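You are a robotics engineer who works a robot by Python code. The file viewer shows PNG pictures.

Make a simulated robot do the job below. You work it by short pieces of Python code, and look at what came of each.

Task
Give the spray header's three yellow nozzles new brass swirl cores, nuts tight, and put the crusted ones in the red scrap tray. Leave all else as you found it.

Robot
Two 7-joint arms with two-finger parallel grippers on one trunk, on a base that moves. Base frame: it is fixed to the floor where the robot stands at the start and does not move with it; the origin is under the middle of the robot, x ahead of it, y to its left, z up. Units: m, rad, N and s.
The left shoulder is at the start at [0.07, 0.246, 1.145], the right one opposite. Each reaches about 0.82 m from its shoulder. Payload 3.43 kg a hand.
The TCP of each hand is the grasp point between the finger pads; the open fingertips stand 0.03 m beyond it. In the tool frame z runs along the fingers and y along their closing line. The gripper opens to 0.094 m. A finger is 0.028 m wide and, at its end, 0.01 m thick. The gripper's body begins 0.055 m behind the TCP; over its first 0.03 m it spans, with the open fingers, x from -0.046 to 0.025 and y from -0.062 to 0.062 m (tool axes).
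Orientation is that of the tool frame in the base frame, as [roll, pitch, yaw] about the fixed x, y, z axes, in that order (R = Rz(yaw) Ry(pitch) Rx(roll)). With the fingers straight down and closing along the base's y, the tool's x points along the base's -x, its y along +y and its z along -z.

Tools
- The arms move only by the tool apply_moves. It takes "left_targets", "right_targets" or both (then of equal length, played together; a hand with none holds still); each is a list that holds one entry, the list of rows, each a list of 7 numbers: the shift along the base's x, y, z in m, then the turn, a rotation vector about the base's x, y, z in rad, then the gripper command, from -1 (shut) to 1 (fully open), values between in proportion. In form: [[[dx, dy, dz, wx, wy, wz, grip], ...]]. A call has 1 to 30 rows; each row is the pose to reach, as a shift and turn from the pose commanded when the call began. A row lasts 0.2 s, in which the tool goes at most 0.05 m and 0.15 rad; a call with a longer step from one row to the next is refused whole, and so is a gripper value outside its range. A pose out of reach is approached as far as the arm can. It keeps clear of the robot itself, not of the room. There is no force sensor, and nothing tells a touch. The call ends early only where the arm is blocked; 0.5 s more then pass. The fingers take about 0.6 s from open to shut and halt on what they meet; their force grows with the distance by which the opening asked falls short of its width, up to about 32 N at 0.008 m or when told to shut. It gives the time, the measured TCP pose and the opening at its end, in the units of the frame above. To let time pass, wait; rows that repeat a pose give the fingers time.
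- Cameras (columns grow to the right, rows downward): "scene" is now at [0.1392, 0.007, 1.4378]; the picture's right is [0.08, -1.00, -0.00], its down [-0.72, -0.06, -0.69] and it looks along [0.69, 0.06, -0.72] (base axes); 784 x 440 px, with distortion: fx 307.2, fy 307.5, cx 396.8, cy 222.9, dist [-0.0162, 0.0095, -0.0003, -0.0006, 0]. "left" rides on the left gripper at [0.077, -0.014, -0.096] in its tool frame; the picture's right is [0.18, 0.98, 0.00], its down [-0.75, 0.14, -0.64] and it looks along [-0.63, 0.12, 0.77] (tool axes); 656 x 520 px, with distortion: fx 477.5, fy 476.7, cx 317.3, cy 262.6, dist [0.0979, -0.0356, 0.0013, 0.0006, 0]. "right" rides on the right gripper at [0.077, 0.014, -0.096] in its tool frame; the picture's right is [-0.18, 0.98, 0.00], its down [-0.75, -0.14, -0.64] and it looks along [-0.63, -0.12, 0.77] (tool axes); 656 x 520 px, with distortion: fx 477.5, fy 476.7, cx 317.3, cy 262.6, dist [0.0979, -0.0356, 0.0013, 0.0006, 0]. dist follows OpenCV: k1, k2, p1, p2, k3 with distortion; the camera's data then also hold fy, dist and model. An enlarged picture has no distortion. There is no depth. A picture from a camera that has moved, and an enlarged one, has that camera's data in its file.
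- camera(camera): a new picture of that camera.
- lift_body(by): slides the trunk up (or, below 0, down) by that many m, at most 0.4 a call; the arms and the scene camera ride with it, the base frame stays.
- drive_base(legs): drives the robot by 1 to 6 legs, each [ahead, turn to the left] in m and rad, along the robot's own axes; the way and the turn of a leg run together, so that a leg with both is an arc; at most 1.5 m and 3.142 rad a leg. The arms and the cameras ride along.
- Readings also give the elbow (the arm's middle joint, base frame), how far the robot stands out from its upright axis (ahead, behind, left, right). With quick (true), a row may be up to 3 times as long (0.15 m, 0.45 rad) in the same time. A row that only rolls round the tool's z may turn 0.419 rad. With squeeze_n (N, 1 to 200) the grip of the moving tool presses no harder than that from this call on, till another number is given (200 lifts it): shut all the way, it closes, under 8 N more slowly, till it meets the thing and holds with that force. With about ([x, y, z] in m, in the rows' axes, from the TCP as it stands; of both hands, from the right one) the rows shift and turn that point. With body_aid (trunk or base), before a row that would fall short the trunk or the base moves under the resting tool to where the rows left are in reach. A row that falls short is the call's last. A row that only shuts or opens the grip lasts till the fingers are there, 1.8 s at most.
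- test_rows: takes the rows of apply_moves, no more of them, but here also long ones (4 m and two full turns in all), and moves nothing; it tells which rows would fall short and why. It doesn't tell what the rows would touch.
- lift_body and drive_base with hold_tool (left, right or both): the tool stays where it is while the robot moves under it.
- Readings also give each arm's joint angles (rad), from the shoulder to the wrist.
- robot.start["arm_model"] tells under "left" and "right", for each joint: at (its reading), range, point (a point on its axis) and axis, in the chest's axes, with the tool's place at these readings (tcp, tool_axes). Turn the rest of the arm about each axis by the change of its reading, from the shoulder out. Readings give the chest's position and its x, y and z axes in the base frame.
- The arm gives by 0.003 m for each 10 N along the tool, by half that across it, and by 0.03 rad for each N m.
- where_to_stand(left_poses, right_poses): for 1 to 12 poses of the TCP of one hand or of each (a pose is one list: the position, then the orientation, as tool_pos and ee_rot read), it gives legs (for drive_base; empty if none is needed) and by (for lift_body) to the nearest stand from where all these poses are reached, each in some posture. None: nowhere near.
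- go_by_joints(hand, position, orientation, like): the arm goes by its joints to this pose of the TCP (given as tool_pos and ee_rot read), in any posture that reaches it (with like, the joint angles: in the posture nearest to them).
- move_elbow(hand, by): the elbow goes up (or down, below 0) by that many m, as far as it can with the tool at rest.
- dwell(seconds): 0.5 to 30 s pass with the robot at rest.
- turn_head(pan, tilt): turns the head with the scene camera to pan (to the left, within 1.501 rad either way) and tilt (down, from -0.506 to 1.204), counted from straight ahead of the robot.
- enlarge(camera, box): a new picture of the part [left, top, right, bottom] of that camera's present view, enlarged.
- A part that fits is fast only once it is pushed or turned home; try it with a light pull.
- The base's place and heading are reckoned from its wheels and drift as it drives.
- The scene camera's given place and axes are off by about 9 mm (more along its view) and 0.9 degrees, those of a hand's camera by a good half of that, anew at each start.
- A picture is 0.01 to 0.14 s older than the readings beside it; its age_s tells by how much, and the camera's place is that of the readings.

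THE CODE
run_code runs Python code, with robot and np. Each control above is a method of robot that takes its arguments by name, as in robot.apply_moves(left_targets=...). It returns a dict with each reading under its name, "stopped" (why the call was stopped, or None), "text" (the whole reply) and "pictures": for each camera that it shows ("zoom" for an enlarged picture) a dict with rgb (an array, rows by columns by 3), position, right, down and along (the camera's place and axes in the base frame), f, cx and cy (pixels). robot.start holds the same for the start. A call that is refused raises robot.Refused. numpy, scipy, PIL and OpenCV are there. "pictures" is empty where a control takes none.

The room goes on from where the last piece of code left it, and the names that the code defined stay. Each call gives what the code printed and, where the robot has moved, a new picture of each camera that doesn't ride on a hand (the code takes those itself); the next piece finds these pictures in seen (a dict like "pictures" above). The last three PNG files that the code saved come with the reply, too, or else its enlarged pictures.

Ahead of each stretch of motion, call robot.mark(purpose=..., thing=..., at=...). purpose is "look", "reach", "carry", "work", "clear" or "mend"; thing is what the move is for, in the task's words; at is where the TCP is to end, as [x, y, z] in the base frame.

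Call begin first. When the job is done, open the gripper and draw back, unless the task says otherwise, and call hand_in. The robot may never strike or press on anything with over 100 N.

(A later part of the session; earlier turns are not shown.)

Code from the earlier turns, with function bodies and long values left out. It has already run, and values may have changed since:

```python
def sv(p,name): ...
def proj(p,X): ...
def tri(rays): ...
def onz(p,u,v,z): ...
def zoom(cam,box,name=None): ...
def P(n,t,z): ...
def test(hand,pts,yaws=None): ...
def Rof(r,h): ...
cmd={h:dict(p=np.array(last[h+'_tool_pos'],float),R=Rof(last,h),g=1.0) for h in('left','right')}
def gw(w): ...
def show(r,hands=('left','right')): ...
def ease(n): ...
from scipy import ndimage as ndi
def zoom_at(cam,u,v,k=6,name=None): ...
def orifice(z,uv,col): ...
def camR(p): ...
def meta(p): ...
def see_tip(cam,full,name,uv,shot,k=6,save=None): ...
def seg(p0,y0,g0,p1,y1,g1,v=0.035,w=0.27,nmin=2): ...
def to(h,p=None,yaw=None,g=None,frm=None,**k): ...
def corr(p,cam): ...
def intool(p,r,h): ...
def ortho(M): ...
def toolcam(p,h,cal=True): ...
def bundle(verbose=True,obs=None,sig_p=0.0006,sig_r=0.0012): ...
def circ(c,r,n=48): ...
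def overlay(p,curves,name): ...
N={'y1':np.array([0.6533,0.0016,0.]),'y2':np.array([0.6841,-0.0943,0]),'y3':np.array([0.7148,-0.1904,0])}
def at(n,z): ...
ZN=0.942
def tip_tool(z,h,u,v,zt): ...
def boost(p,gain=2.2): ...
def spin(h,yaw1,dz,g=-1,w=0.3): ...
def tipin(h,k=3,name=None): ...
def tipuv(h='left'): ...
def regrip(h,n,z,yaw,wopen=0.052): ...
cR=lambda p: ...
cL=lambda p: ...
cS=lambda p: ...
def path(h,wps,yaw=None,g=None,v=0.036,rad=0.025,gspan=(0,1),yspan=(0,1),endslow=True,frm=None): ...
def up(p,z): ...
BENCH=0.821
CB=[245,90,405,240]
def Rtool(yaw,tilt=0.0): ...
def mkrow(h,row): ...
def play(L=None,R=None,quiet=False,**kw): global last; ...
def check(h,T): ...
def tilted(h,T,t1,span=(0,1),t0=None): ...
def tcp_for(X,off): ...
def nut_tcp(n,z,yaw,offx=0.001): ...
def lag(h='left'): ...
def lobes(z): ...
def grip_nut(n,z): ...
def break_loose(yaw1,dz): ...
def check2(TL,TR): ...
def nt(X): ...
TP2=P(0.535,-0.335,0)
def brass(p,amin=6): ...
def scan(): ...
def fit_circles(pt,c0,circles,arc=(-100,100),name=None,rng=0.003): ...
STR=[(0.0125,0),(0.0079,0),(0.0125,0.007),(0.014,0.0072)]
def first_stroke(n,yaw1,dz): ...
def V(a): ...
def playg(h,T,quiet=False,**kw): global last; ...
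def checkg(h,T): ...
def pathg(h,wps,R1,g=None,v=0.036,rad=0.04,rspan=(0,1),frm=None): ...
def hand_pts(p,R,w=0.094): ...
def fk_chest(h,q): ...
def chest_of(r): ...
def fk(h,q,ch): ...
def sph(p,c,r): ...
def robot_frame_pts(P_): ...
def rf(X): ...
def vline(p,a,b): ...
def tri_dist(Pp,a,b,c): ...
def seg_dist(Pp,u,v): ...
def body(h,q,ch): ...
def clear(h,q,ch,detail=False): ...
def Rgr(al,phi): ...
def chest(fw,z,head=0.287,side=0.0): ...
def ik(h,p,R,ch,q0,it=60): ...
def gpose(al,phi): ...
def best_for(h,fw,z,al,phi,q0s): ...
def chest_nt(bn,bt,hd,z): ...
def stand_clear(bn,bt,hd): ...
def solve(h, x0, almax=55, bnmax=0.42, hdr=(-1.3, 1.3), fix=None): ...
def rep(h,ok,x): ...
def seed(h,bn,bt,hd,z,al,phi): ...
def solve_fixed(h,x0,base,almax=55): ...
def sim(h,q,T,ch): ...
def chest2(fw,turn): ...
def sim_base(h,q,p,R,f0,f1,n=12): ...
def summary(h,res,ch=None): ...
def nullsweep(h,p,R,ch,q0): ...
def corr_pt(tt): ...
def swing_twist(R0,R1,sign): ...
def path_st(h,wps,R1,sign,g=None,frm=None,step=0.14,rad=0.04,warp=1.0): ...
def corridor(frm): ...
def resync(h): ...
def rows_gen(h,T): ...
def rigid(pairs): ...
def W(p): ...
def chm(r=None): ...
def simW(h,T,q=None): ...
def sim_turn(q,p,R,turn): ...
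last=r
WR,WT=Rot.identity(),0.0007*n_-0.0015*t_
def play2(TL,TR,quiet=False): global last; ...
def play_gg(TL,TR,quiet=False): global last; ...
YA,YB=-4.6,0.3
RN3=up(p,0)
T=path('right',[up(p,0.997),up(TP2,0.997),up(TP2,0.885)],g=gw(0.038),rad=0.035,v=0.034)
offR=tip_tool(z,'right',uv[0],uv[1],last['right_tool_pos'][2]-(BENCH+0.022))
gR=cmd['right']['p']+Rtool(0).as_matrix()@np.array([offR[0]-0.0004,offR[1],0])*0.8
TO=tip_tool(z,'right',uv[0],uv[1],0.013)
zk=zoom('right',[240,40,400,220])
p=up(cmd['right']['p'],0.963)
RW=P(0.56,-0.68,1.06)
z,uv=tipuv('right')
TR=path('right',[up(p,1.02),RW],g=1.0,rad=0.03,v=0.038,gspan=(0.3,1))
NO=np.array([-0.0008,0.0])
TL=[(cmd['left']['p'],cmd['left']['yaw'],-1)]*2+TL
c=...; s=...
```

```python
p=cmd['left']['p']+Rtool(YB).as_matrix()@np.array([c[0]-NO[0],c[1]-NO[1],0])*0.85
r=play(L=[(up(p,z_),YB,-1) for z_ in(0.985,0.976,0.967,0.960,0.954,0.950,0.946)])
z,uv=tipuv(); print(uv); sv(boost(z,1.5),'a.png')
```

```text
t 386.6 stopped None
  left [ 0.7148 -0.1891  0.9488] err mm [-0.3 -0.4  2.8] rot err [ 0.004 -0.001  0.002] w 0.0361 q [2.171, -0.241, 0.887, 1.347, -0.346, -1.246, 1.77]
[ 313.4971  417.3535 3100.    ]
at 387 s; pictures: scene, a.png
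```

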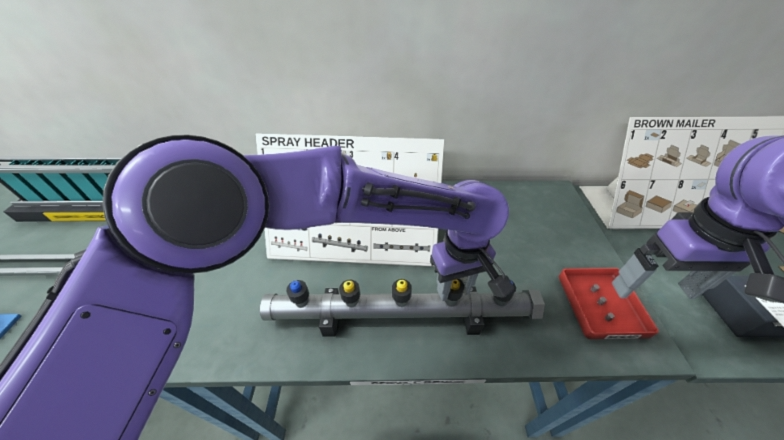

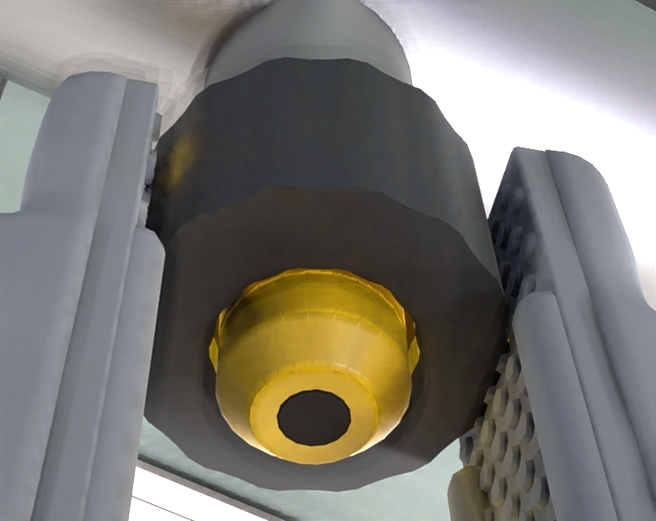

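```python
robot.mark(purpose='work',thing='nut of the third yellow nozzle',at=list(at('y3',0.942)))
N['y3']=np.array([0.7159,-0.1888,0]); v0=uv[1]
r=play(L=first_stroke('y3',YA,-0.001))
z,uv=tipuv(); print(uv,uv[1]-v0); sv(boost(z,1.5),'a.png')
assert uv[1]-v0>6
for zg in(0.9462,0.9446):
    r=regrip('left','y3',zg,YB)
    r=play(L=[(cmd['left']['p'],cmd['left']['yaw'],-1)],quiet=True)
    z,uv=tipuv(); print(uv); v0=uv[1]
    r=play(L=spin('left',YA,-0.0018,w=0.34))
    z,uv=tipuv(); print(uv,uv[1]-v0,lag()); sv(boost(z,1.5),'b.png')
    assert uv[1]-v0>6
```

```text
t 390.3 stopped None
  left [ 0.7179 -0.1895  0.9467] err mm [ 2.  -0.7  1.7] rot err [ 0.003 -0.002  0.006] w 0.0361 q [1.461, -0.024, 1.688, 1.342, -1.021, -2.044, -2.557]
[ 311.6431  424.6144 3205.    ] 7.260804187006158
t 394.4 stopped None
  left [ 0.7178 -0.1881  0.947 ] err mm [1.9 0.7 0.8] rot err [-0.002 -0.003  0.002] w 0.052 q [2.168, -0.243, 0.88, 1.344, -0.34, -1.239, 1.759]
[ 317.749   422.6168 3267.    ]
t 399.2 stopped None
  left [ 0.7151 -0.1877  0.9431] err mm [-0.8  1.1 -1.3] rot err [ 0.001  0.001 -0.003] w 0.0368 q [1.445, -0.023, 1.696, 1.344, -1.031, -2.051, -2.564]
[ 316.0379  430.7169 3377.    ] 8.1001347000755 -0.003092356914755527
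t 403.2 stopped None
  left [ 0.7157 -0.1882  0.9444] err mm [-0.2  0.6 -0.2] rot err [-0.005 -0.003  0.001] w 0.052 q [2.161, -0.236, 0.887, 1.351, -0.36, -1.236, 1.77]
[ 315.5427  442.3769 3287.    ]
t 407.9 stopped None
  left [ 0.7164 -0.1883  0.9418] err mm [ 0.5  0.5 -1. ] rot err [-0.    -0.002  0.001] w 0.0367 q [1.442, -0.023, 1.695, 1.347, -1.038, -2.047, -2.559]
[ 313.9347  450.35   3429.    ] 7.973016796995296 0.0009081424695959862
at 408 s; pictures: scene, a.png, b.png
```

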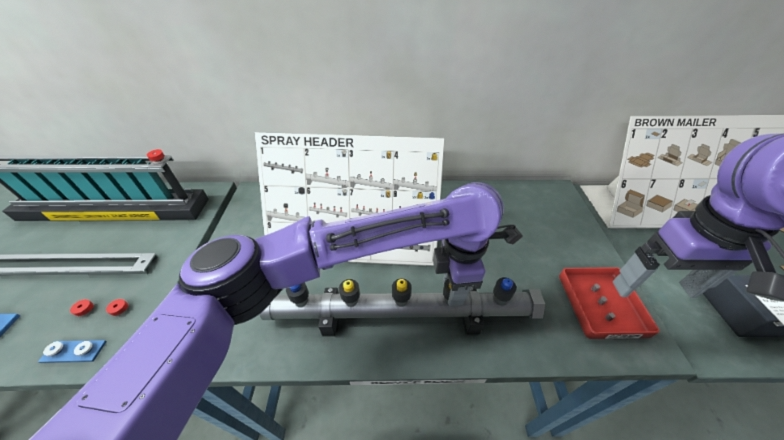

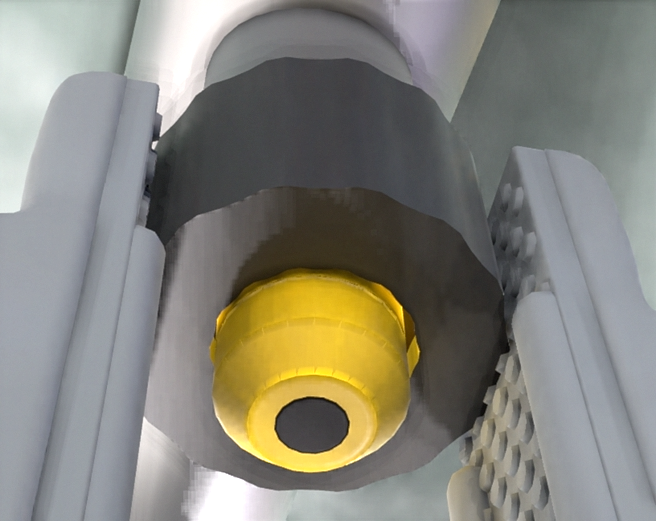

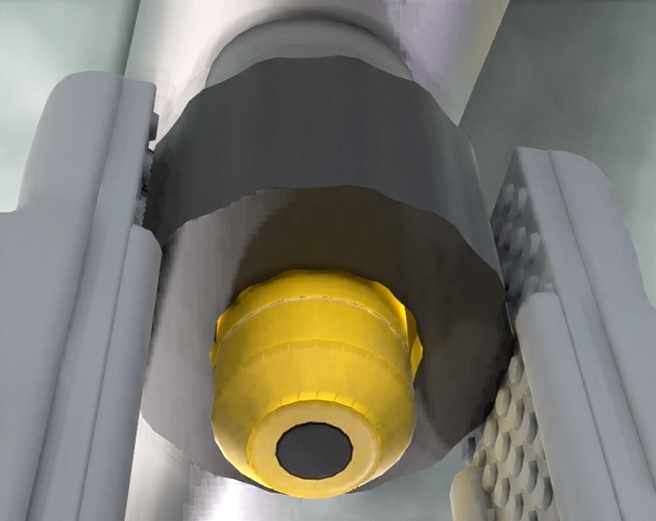

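```python
r=regrip('left','y3',0.9432,YB)
r=play(L=[(cmd['left']['p'],cmd['left']['yaw'],-1)],quiet=True)
z,uv=tipuv(); print(uv); v0=uv[1]; sv(boost(z,1.5),'a.png')
T=spin('left',-3.75,-0.0014,w=0.34); pe=T[-1][0]
T+=[(pe,-3.9,-1),(pe,-4.02,-1),(pe,-4.12,-1)]
r=play(L=T)
z,uv=tipuv(); print(uv,uv[1]-v0,lag()); sv(boost(z,1.5),'b.png')
r=play(L=[(pe,-4.18,-1),(pe,-4.24,-1)],quiet=True)
z,uv=tipuv(); print(uv,uv[1]-v0,lag()); sv(boost(z,1.5),'c.png')
```

```text
t 411.8 stopped None
  left [ 0.7183 -0.1881  0.943 ] err mm [ 2.4  0.7 -0.2] rot err [0.002 0.002 0.003] w 0.0516 q [2.143, -0.237, 0.894, 1.335, -0.368, -1.257, 1.782]
[ 319.0127  448.595  3373.    ]
t 416.6 stopped None
  left [ 0.7175 -0.1883  0.9416] err mm [ 1.6  0.5 -0.2] rot err [-0.    -0.001  0.012] w 0.036 q [1.511, -0.017, 1.621, 1.347, -0.998, -1.962, -2.11]
[ 315.7954  456.8539 3519.    ] 8.258916506530511 0.011907641396190227
[ 314.8679  460.5382 3460.    ] 11.94313101833842 0.02390734571042869
at 418 s; pictures: scene, a.png, b.png, c.png
```

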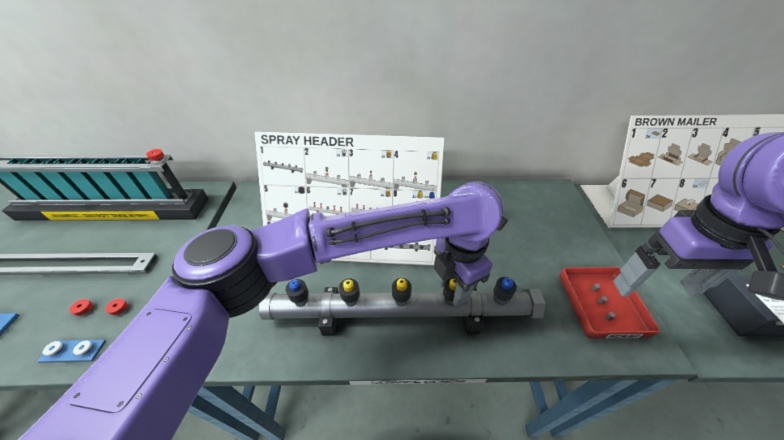

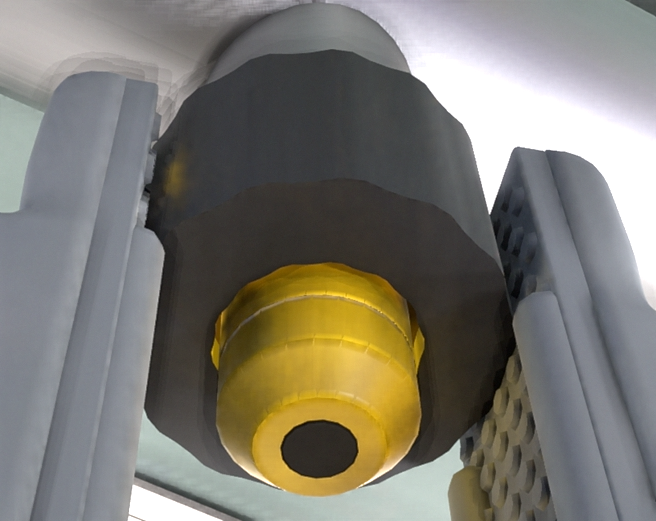

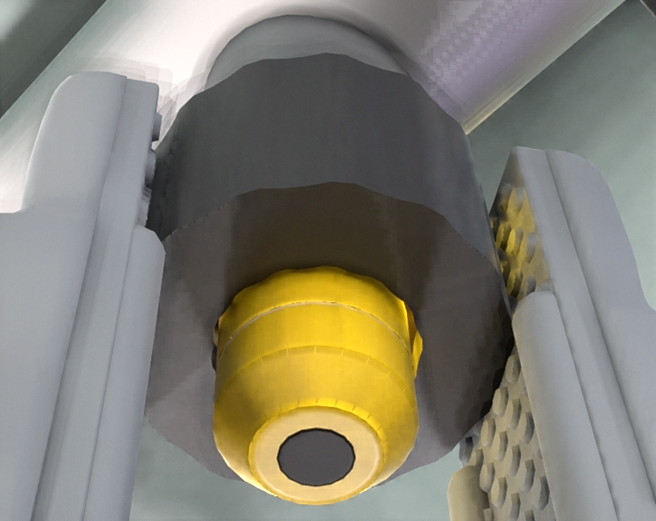

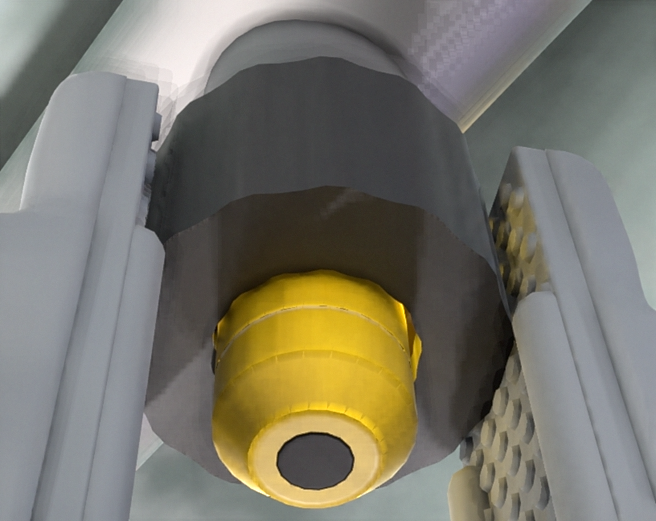

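```python
r=play(L=[(pe,-4.30,-1),(pe,-4.37,-1)],quiet=True)
z,uv=tipuv(); print(uv,lag(),last['left_gripper_width']); sv(boost(z,1.5),'a.png')
```

```text
[ 312.1519  467.2329 3383.    ] 0.019907640495341855 0.0365
at 419 s; pictures: scene, a.png
```

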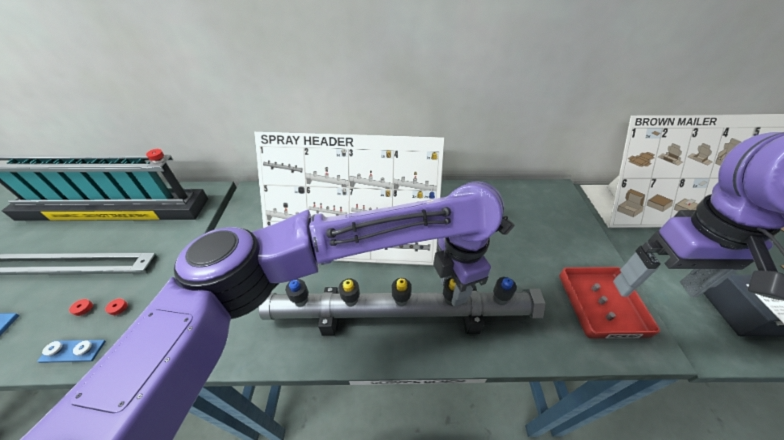

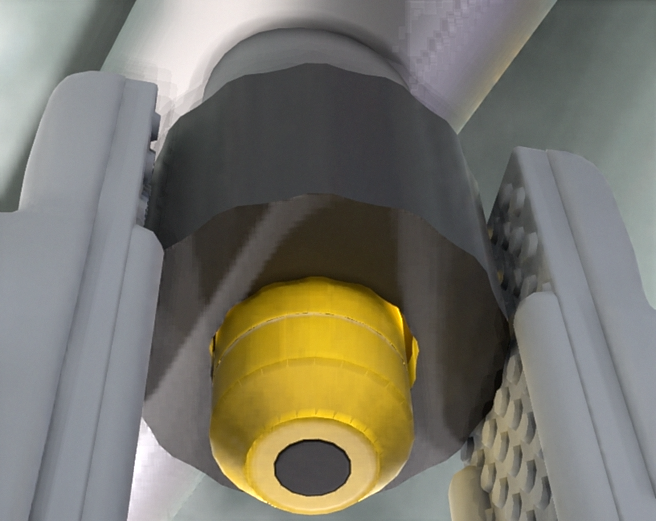

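```python
r=play(L=[(pe,-4.43,-1),(pe,-4.49,-1)],quiet=True)
z,uv=tipuv(); print(uv,lag(),last['left_gripper_width']); sv(boost(z,1.5),'a.png')
```

```text
[ 313.1889  461.5833 3415.    ] 0.014907048404785142 0.0369
at 420 s; pictures: scene, a.png
```

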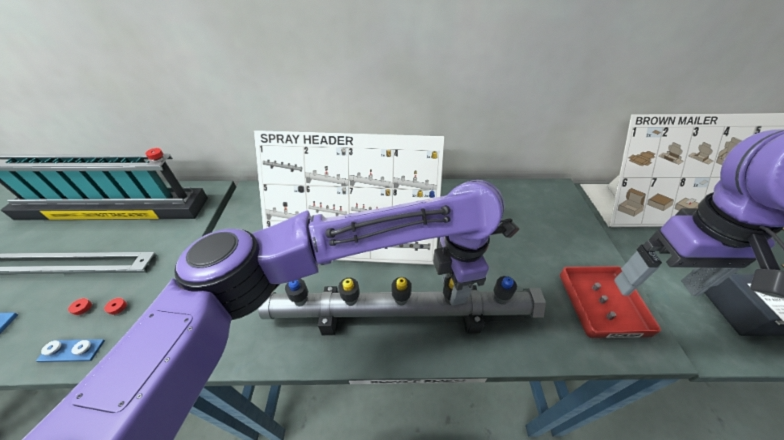

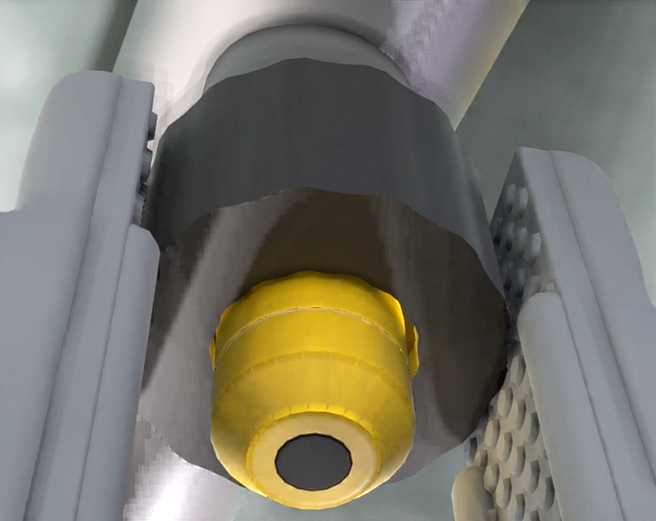

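```python
zprev=z
r=play(L=[(pe,-4.55,-1),(pe,-4.61,-1)],quiet=True)
z,uv=tipuv(); print(uv,lag(),last['left_gripper_width'],last['left_joint angles']); sv(boost(z,1.5),'a.png')
def lobe_phase(z):
    pt=toolcam(z,'left'); g=ndi.gaussian_filter(z['rgb'].astype(float).mean(2),1.0); gy,gx=np.gradient(g); mag=np.sqrt(np.hypot(gx,gy))
    a=np.radians(np.linspace(-58,58,90)); best=None
    for ph in np.radians(np.arange(0,22.5,0.75)):
        rr=0.0192-0.0007*np.abs(np.sin(8*(a-ph)))
        for cx in np.arange(-0.003,0.003,0.0002):
            for cy in np.arange(-0.0008,0.00081,0.0002):
                X=np.concatenate([np.stack([cx+rr*np.cos(a),cy+rr*np.sin(a),0*a+zz_],1) for zz_ in(0.0075,0.0328)])
                uv_=proj(pt,X); s=ndi.map_coordinates(mag,[uv_[:,1],uv_[:,0]],order=1).mean()
                if best is None or s>best[0]: best=(round(s,3),round(np.degrees(ph),2),round(cx,4),round(cy,4))
    return best
print(lobe_phase(zprev),lobe_phase(z))
```

```text
[ 314.8806  456.6068 3418.    ] 0.011908932577693307 0.0371 [1.473, -0.023, 1.672, 1.342, -1.011, -2.026, -2.571]
(np.float64(1.439), np.float64(10.5), np.float64(-0.0008), np.float64(0.0002)) (np.float64(1.528), np.float64(7.5), np.float64(0.0), np.float64(-0.0002))
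at 421 s; pictures: scene, a.png
```

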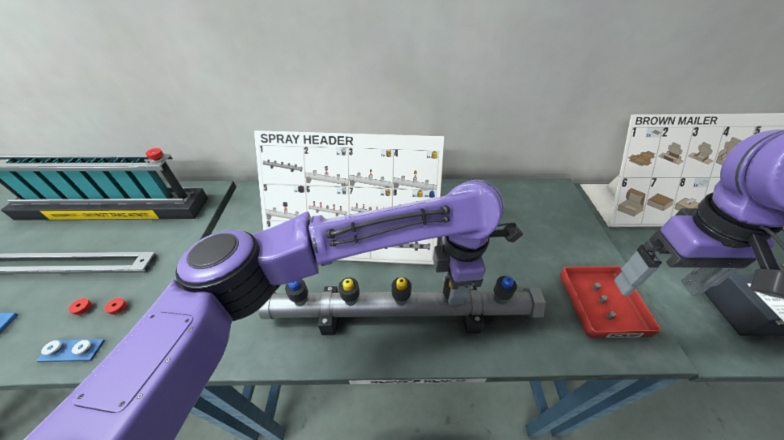

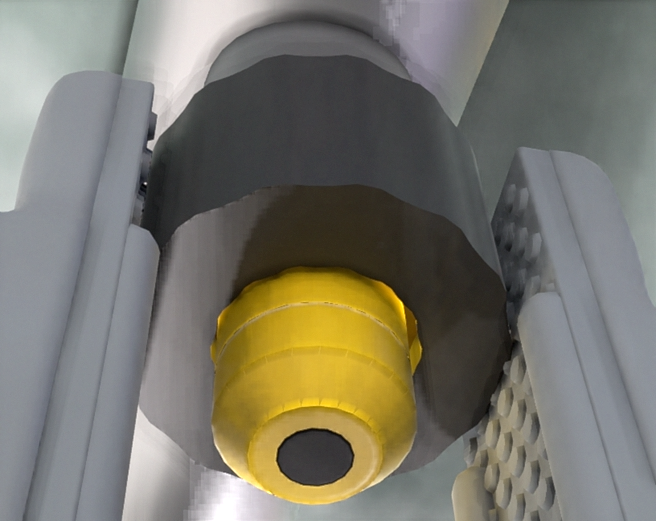

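```python
p=at('y3',0.942)
r=play(L=[(pe,-4.61,gw(0.044))],quiet=True)
r=play(L=[(p,-4.46,gw(0.044)),(p,-4.31,gw(0.044))],quiet=True)
r=play(L=[(p,-4.31,-1)],quiet=True)
z,uv=tipuv(); print(uv,lag(),last['left_gripper_width']); sv(boost(z,1.5),'a.png')
r=play(L=[(p,-4.36,-1),(p,-4.41,-1)],quiet=True)
z,uv=tipuv(); print(uv,lag(),last['left_gripper_width']); sv(boost(z,1.5),'b.png')
```

```text
[ 315.2697  459.0376 3456.    ] -0.0030908536788285946 0.0362
[ 313.4745  463.3566 3418.    ] 0.02290764015751701 0.0367
at 424 s; pictures: scene, a.png, b.png
```

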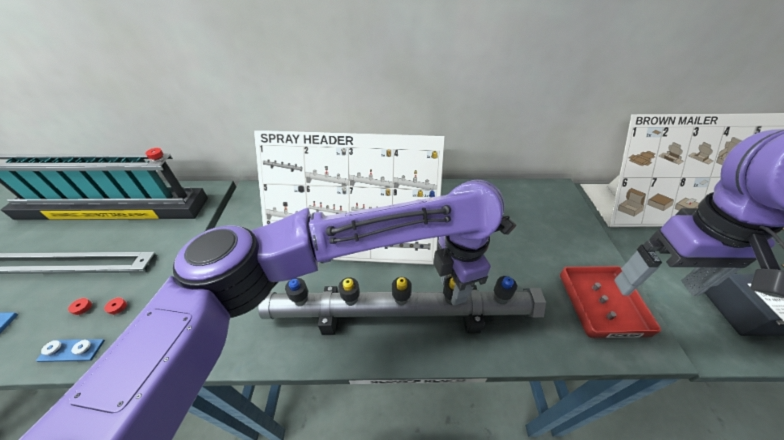

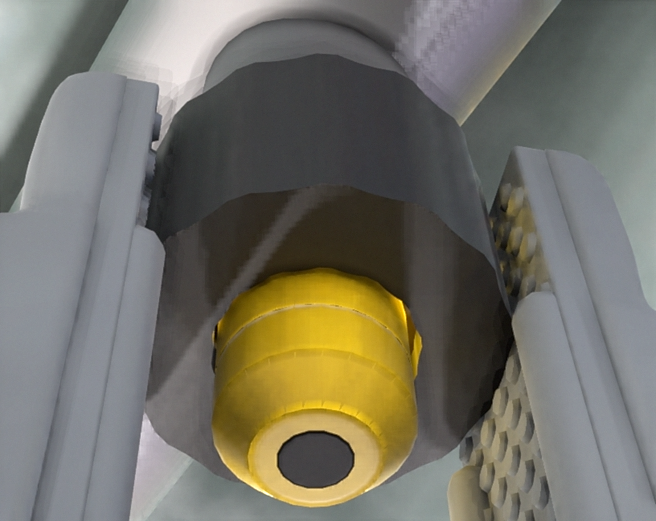

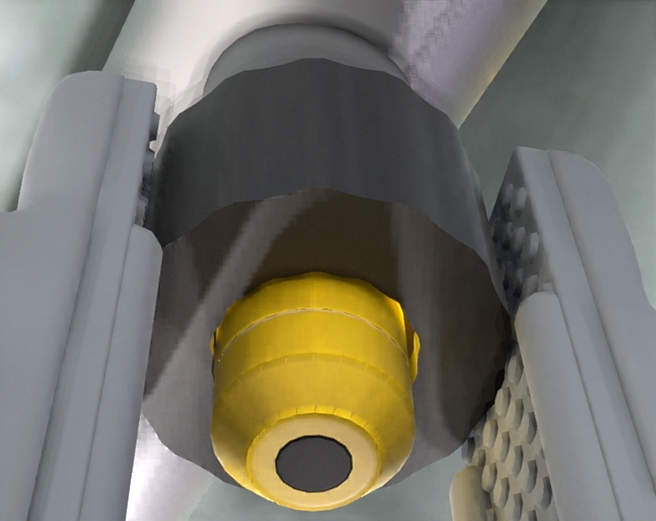

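```python
def hop(n_from,n_to,yaw):
    p=cmd['left']['p'].copy(); y=cmd['left']['yaw']
    play(L=[(p,y,gw(0.054))],quiet=True)
    T=path('left',[at(n_from,1.012),at(n_to,1.012),at(n_to,0.992)],yaw=yaw,g=gw(0.054),rad=0.02,v=0.028)
    r=play(L=T)
    z,uv=tipuv(); off=tip_tool(z,'left',uv[0],uv[1],last['left_tool_pos'][2]-0.9508); print(uv,off); return off
N['y2']=np.array([0.6848,-0.0921,0])+WT; N['y1']=np.array([0.6537,0.003,0])+WT
robot.mark(purpose='reach',thing='nut of the second yellow nozzle',at=list(at('y2',ZN)))
off=hop('y3','y2',-3.6)
assert np.linalg.norm(off[:2])<0.004
N['y2']=N['y2']+Rtool(-3.6).as_matrix()@np.array([off[0],off[1],0])*0.6
z,uv=grip_nut('y2',ZN); sv(boost(z,1.5),'a.png')
robot.mark(purpose='work',thing='nut of the second yellow nozzle',at=list(at('y2',ZN)))
p=cmd['left']['p'].copy()
r=play(L=[(p,-3.6-a,-1) for a in(0.05,0.12,0.19,0.26)],quiet=True)
z,uv=tipuv(); print(uv,lag(),last['left_gripper_width']); sv(boost(z,1.5),'b.png')
r=play(L=[(p,-3.86-a,-1) for a in(0.07,0.14,0.21,0.28)],quiet=True)
z,uv=tipuv(); print(uv,lag(),last['left_gripper_width']); sv(boost(z,1.5),'c.png')
```

```text
t 427.3 stopped None
  left [ 0.687  -0.0918  0.9929] err mm [1.1 1.5 0.9] rot err [-0.001 -0.003 -0.003] w 0.0537 q [1.712, 0.323, 1.552, 1.663, -0.813, -1.927, -1.642]
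[ 311.9675  173.0065 2155.    ] [-0.0007  0.0002  0.0421]
t 429.4 stopped None
  left [ 0.686  -0.0931  0.9428] err mm [0.5 0.3 0.8] rot err [0.001 0.001 0.005] w 0.0368 q [1.604, 0.323, 1.52, 1.674, -0.958, -1.85, -1.662]
[ 317.3192  457.021  3665.    ] [-0.0004  0.     -0.008 ]
[ 315.3546  457.9234 3562.    ] 0.013907343470469975 0.0373
[ 315.0258  452.3509 3448.    ] 0.02390734571042836 0.0364
at 432 s; pictures: scene, a.png, b.png, c.png
```

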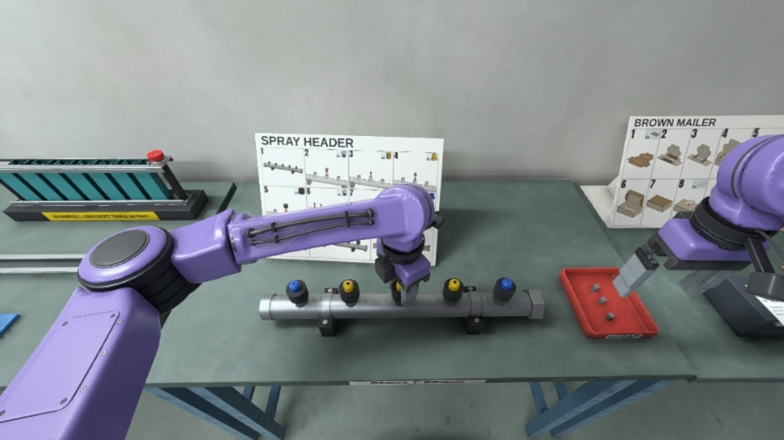

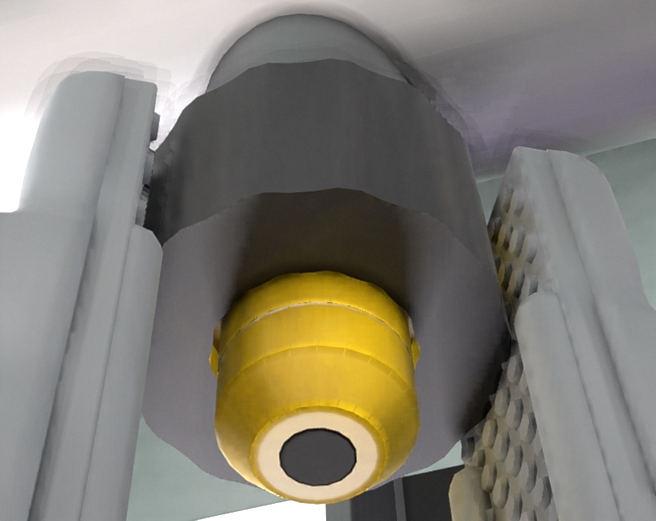

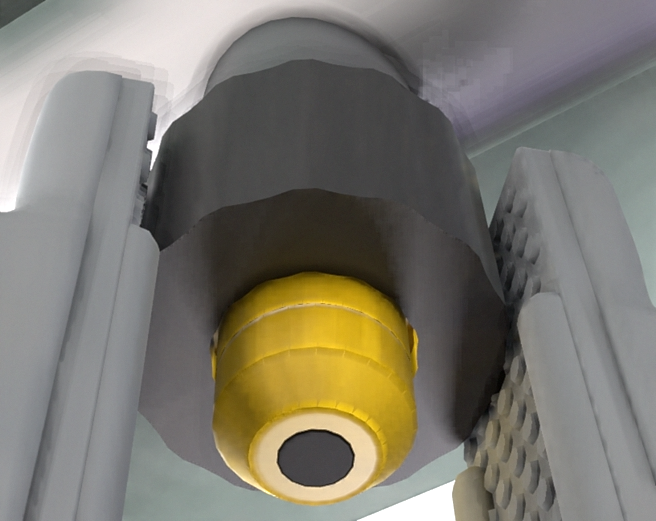

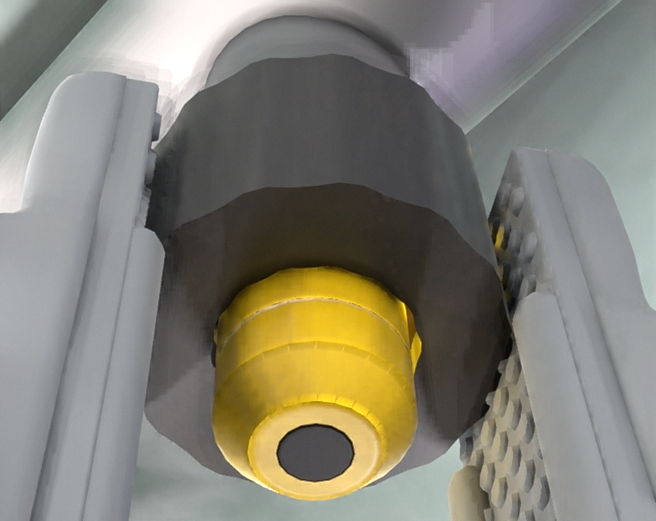

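```python
r=play(L=[(p,-4.14-a,-1) for a in(0.05,0.10)],quiet=True)
z,uv=tipuv(); print(uv,lag(),last['left_gripper_width']); sv(boost(z,1.5),'a.png')
```

```text
[ 315.4928  447.3887 3486.    ] 0.022908627996149136 0.0363
at 433 s; pictures: scene, a.png
```

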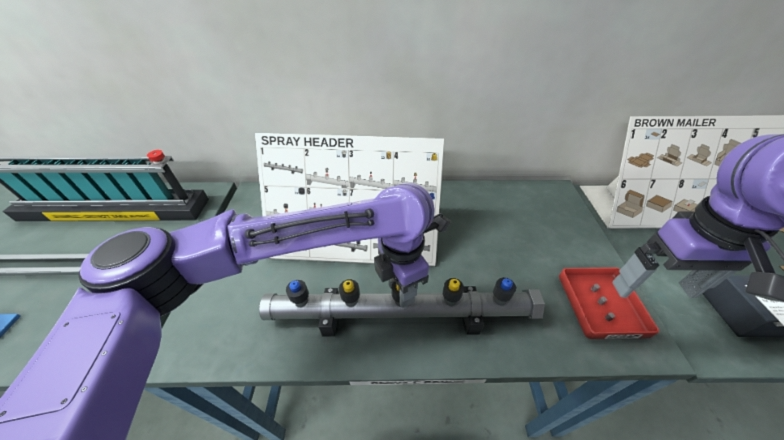

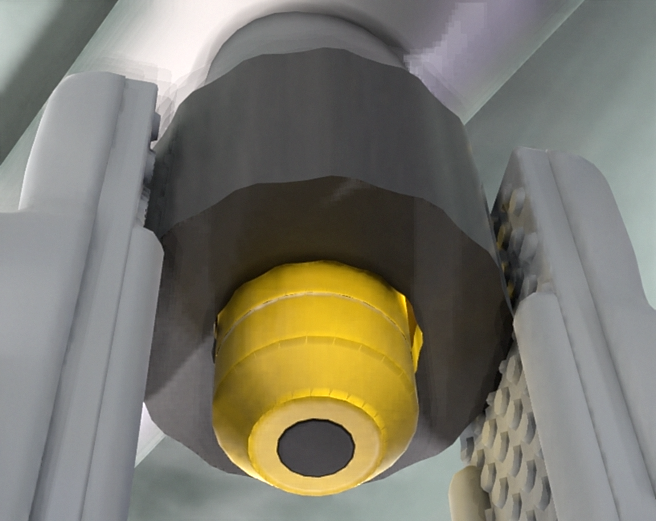

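```python
r=play(L=[(p,-4.24-a,-1) for a in(0.06,0.12)],quiet=True)
z,uv=tipuv(); print(uv,lag(),last['left_gripper_width']); sv(boost(z,1.5),'a.png')
```

```text
[ 313.4923  451.9177 3439.    ] 0.01890704795435972 0.0372
at 434 s; pictures: scene, a.png
```

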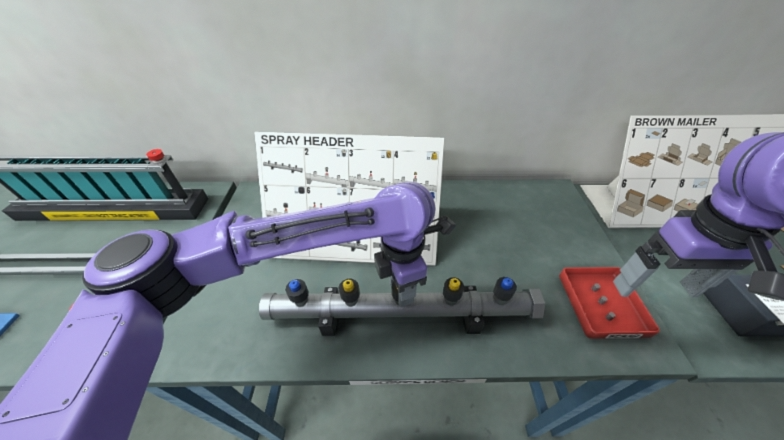

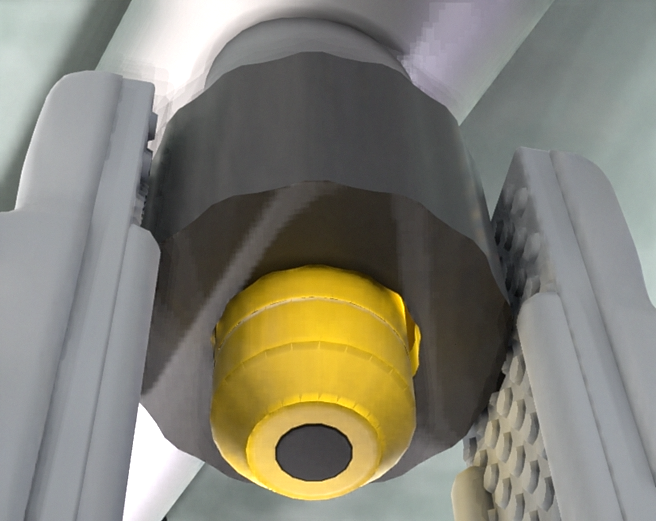

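```python
robot.mark(purpose='reach',thing='nut of the first yellow nozzle',at=list(at('y1',ZN)))
off=hop('y2','y1',-3.4)
assert np.linalg.norm(off[:2])<0.004
N['y1']=N['y1']+Rtool(-3.4).as_matrix()@np.array([off[0],off[1],0])*0.6
z,uv=grip_nut('y1',ZN); sv(boost(z,1.5),'a.png')
robot.mark(purpose='work',thing='nut of the first yellow nozzle',at=list(at('y1',ZN)))
p=cmd['left']['p'].copy()
r=play(L=[(p,-3.4-a,-1) for a in(0.05,0.12,0.19,0.26,0.33)],quiet=True)
z,uv=tipuv(); print(uv,lag(),last['left_gripper_width']); sv(boost(z,1.5),'b.png')
r=play(L=[(p,-3.73-a,-1) for a in(0.07,0.14,0.21,0.28,0.35)],quiet=True)
z,uv=tipuv(); print(uv,lag(),last['left_gripper_width']); sv(boost(z,1.5),'c.png')
```

```text
t 437.3 stopped None
  left [0.6563 0.0024 0.9922] err mm [1.5 0.6 0.2] rot err [ 0.003 -0.001 -0.002] w 0.054 q [1.737, 0.646, 1.511, 1.887, -0.819, -1.909, -1.553]
[ 312.6211  173.3425 2172.    ] [-0.0004  0.0002  0.0414]
t 439.6 stopped None
  left [0.655  0.0027 0.9434] err mm [0.4 1.1 1.4] rot err [ 0.003  0.001 -0.002] w 0.0361 q [1.641, 0.646, 1.48, 1.894, -0.96, -1.826, -1.587]
[ 320.7128  461.1565 3573.    ] [-0.0014  0.0005 -0.0074]
[ 322.4262  462.5752 3557.    ] 0.01790734588605563 0.0373
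[ 323.423   459.8717 3376.    ] 0.02690714012259605 0.0364
at 443 s; pictures: scene, a.png, b.png, c.png
```

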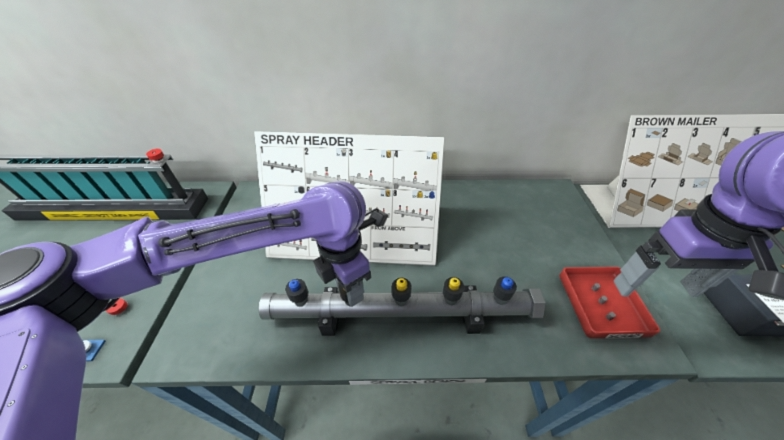

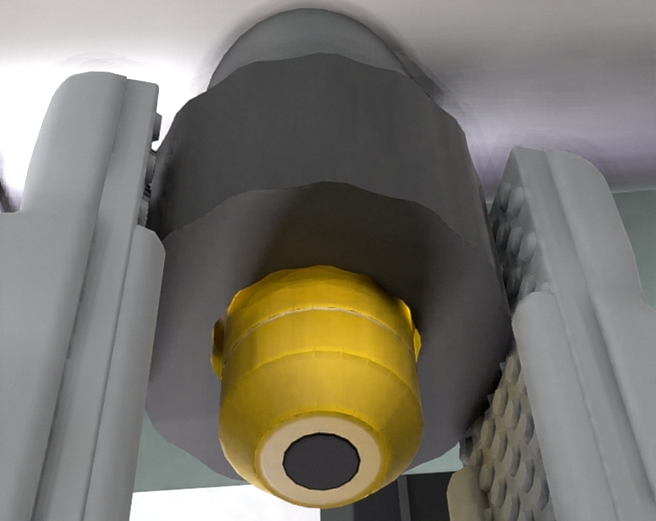

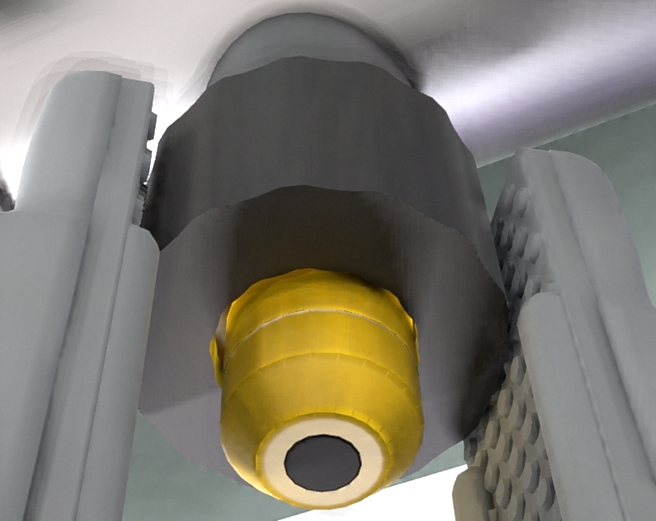

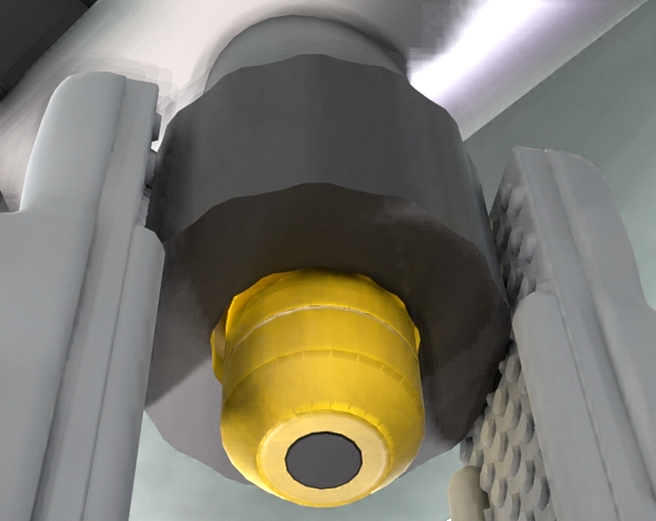

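```python
LE=P(0.52,-0.02,1.13)
robot.mark(purpose='clear',thing='spray header',at=list(LE))
y=cmd['left']['yaw']
r=play(L=[(p,y,gw(0.054))],quiet=True)
T=path('left',[up(p,1.02),LE],g=1.0,rad=0.03,v=0.036,gspan=(0.3,1))
if check('left',T): r=play(L=T)
zoom('scene',[255,262,425,345],'a.png'); zoom('scene',[380,262,550,345],'b.png'); zoom('scene',[545,255,675,350],'c.png')
print(last['left_gripper_width'],last['right_gripper_width'])
```

```text
t 445.9 stopped None
  left [0.5024 0.139  1.1305] err mm [0.4 1.9 0.5] rot err [-0.003 -0.004 -0.002] w 0.0941 q [2.126, 1.295, 1.597, 2.231, -0.143, -2.447, -2.121]
0.0941 0.094
at 446 s; pictures: scene, a.png, b.png, c.png
```

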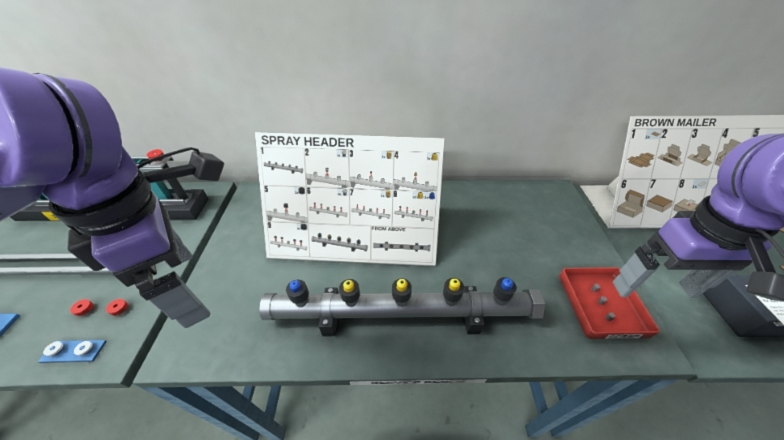

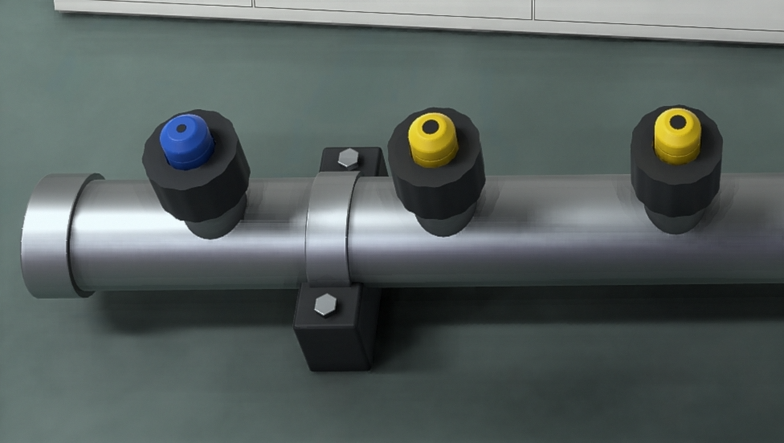

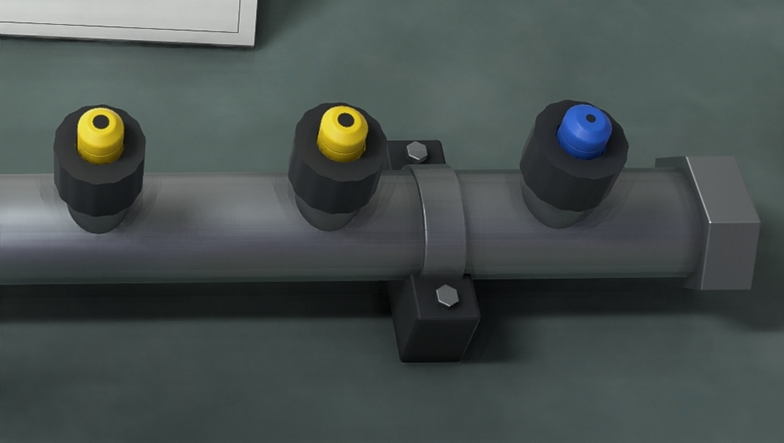

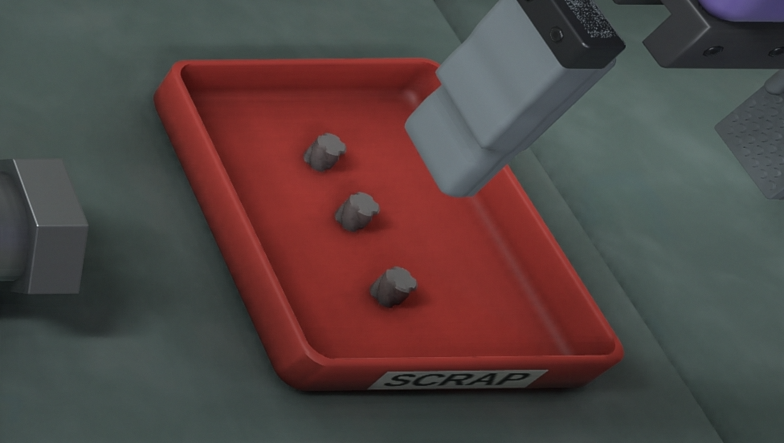

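Request:
hand_in()

```text
Handed in.
```

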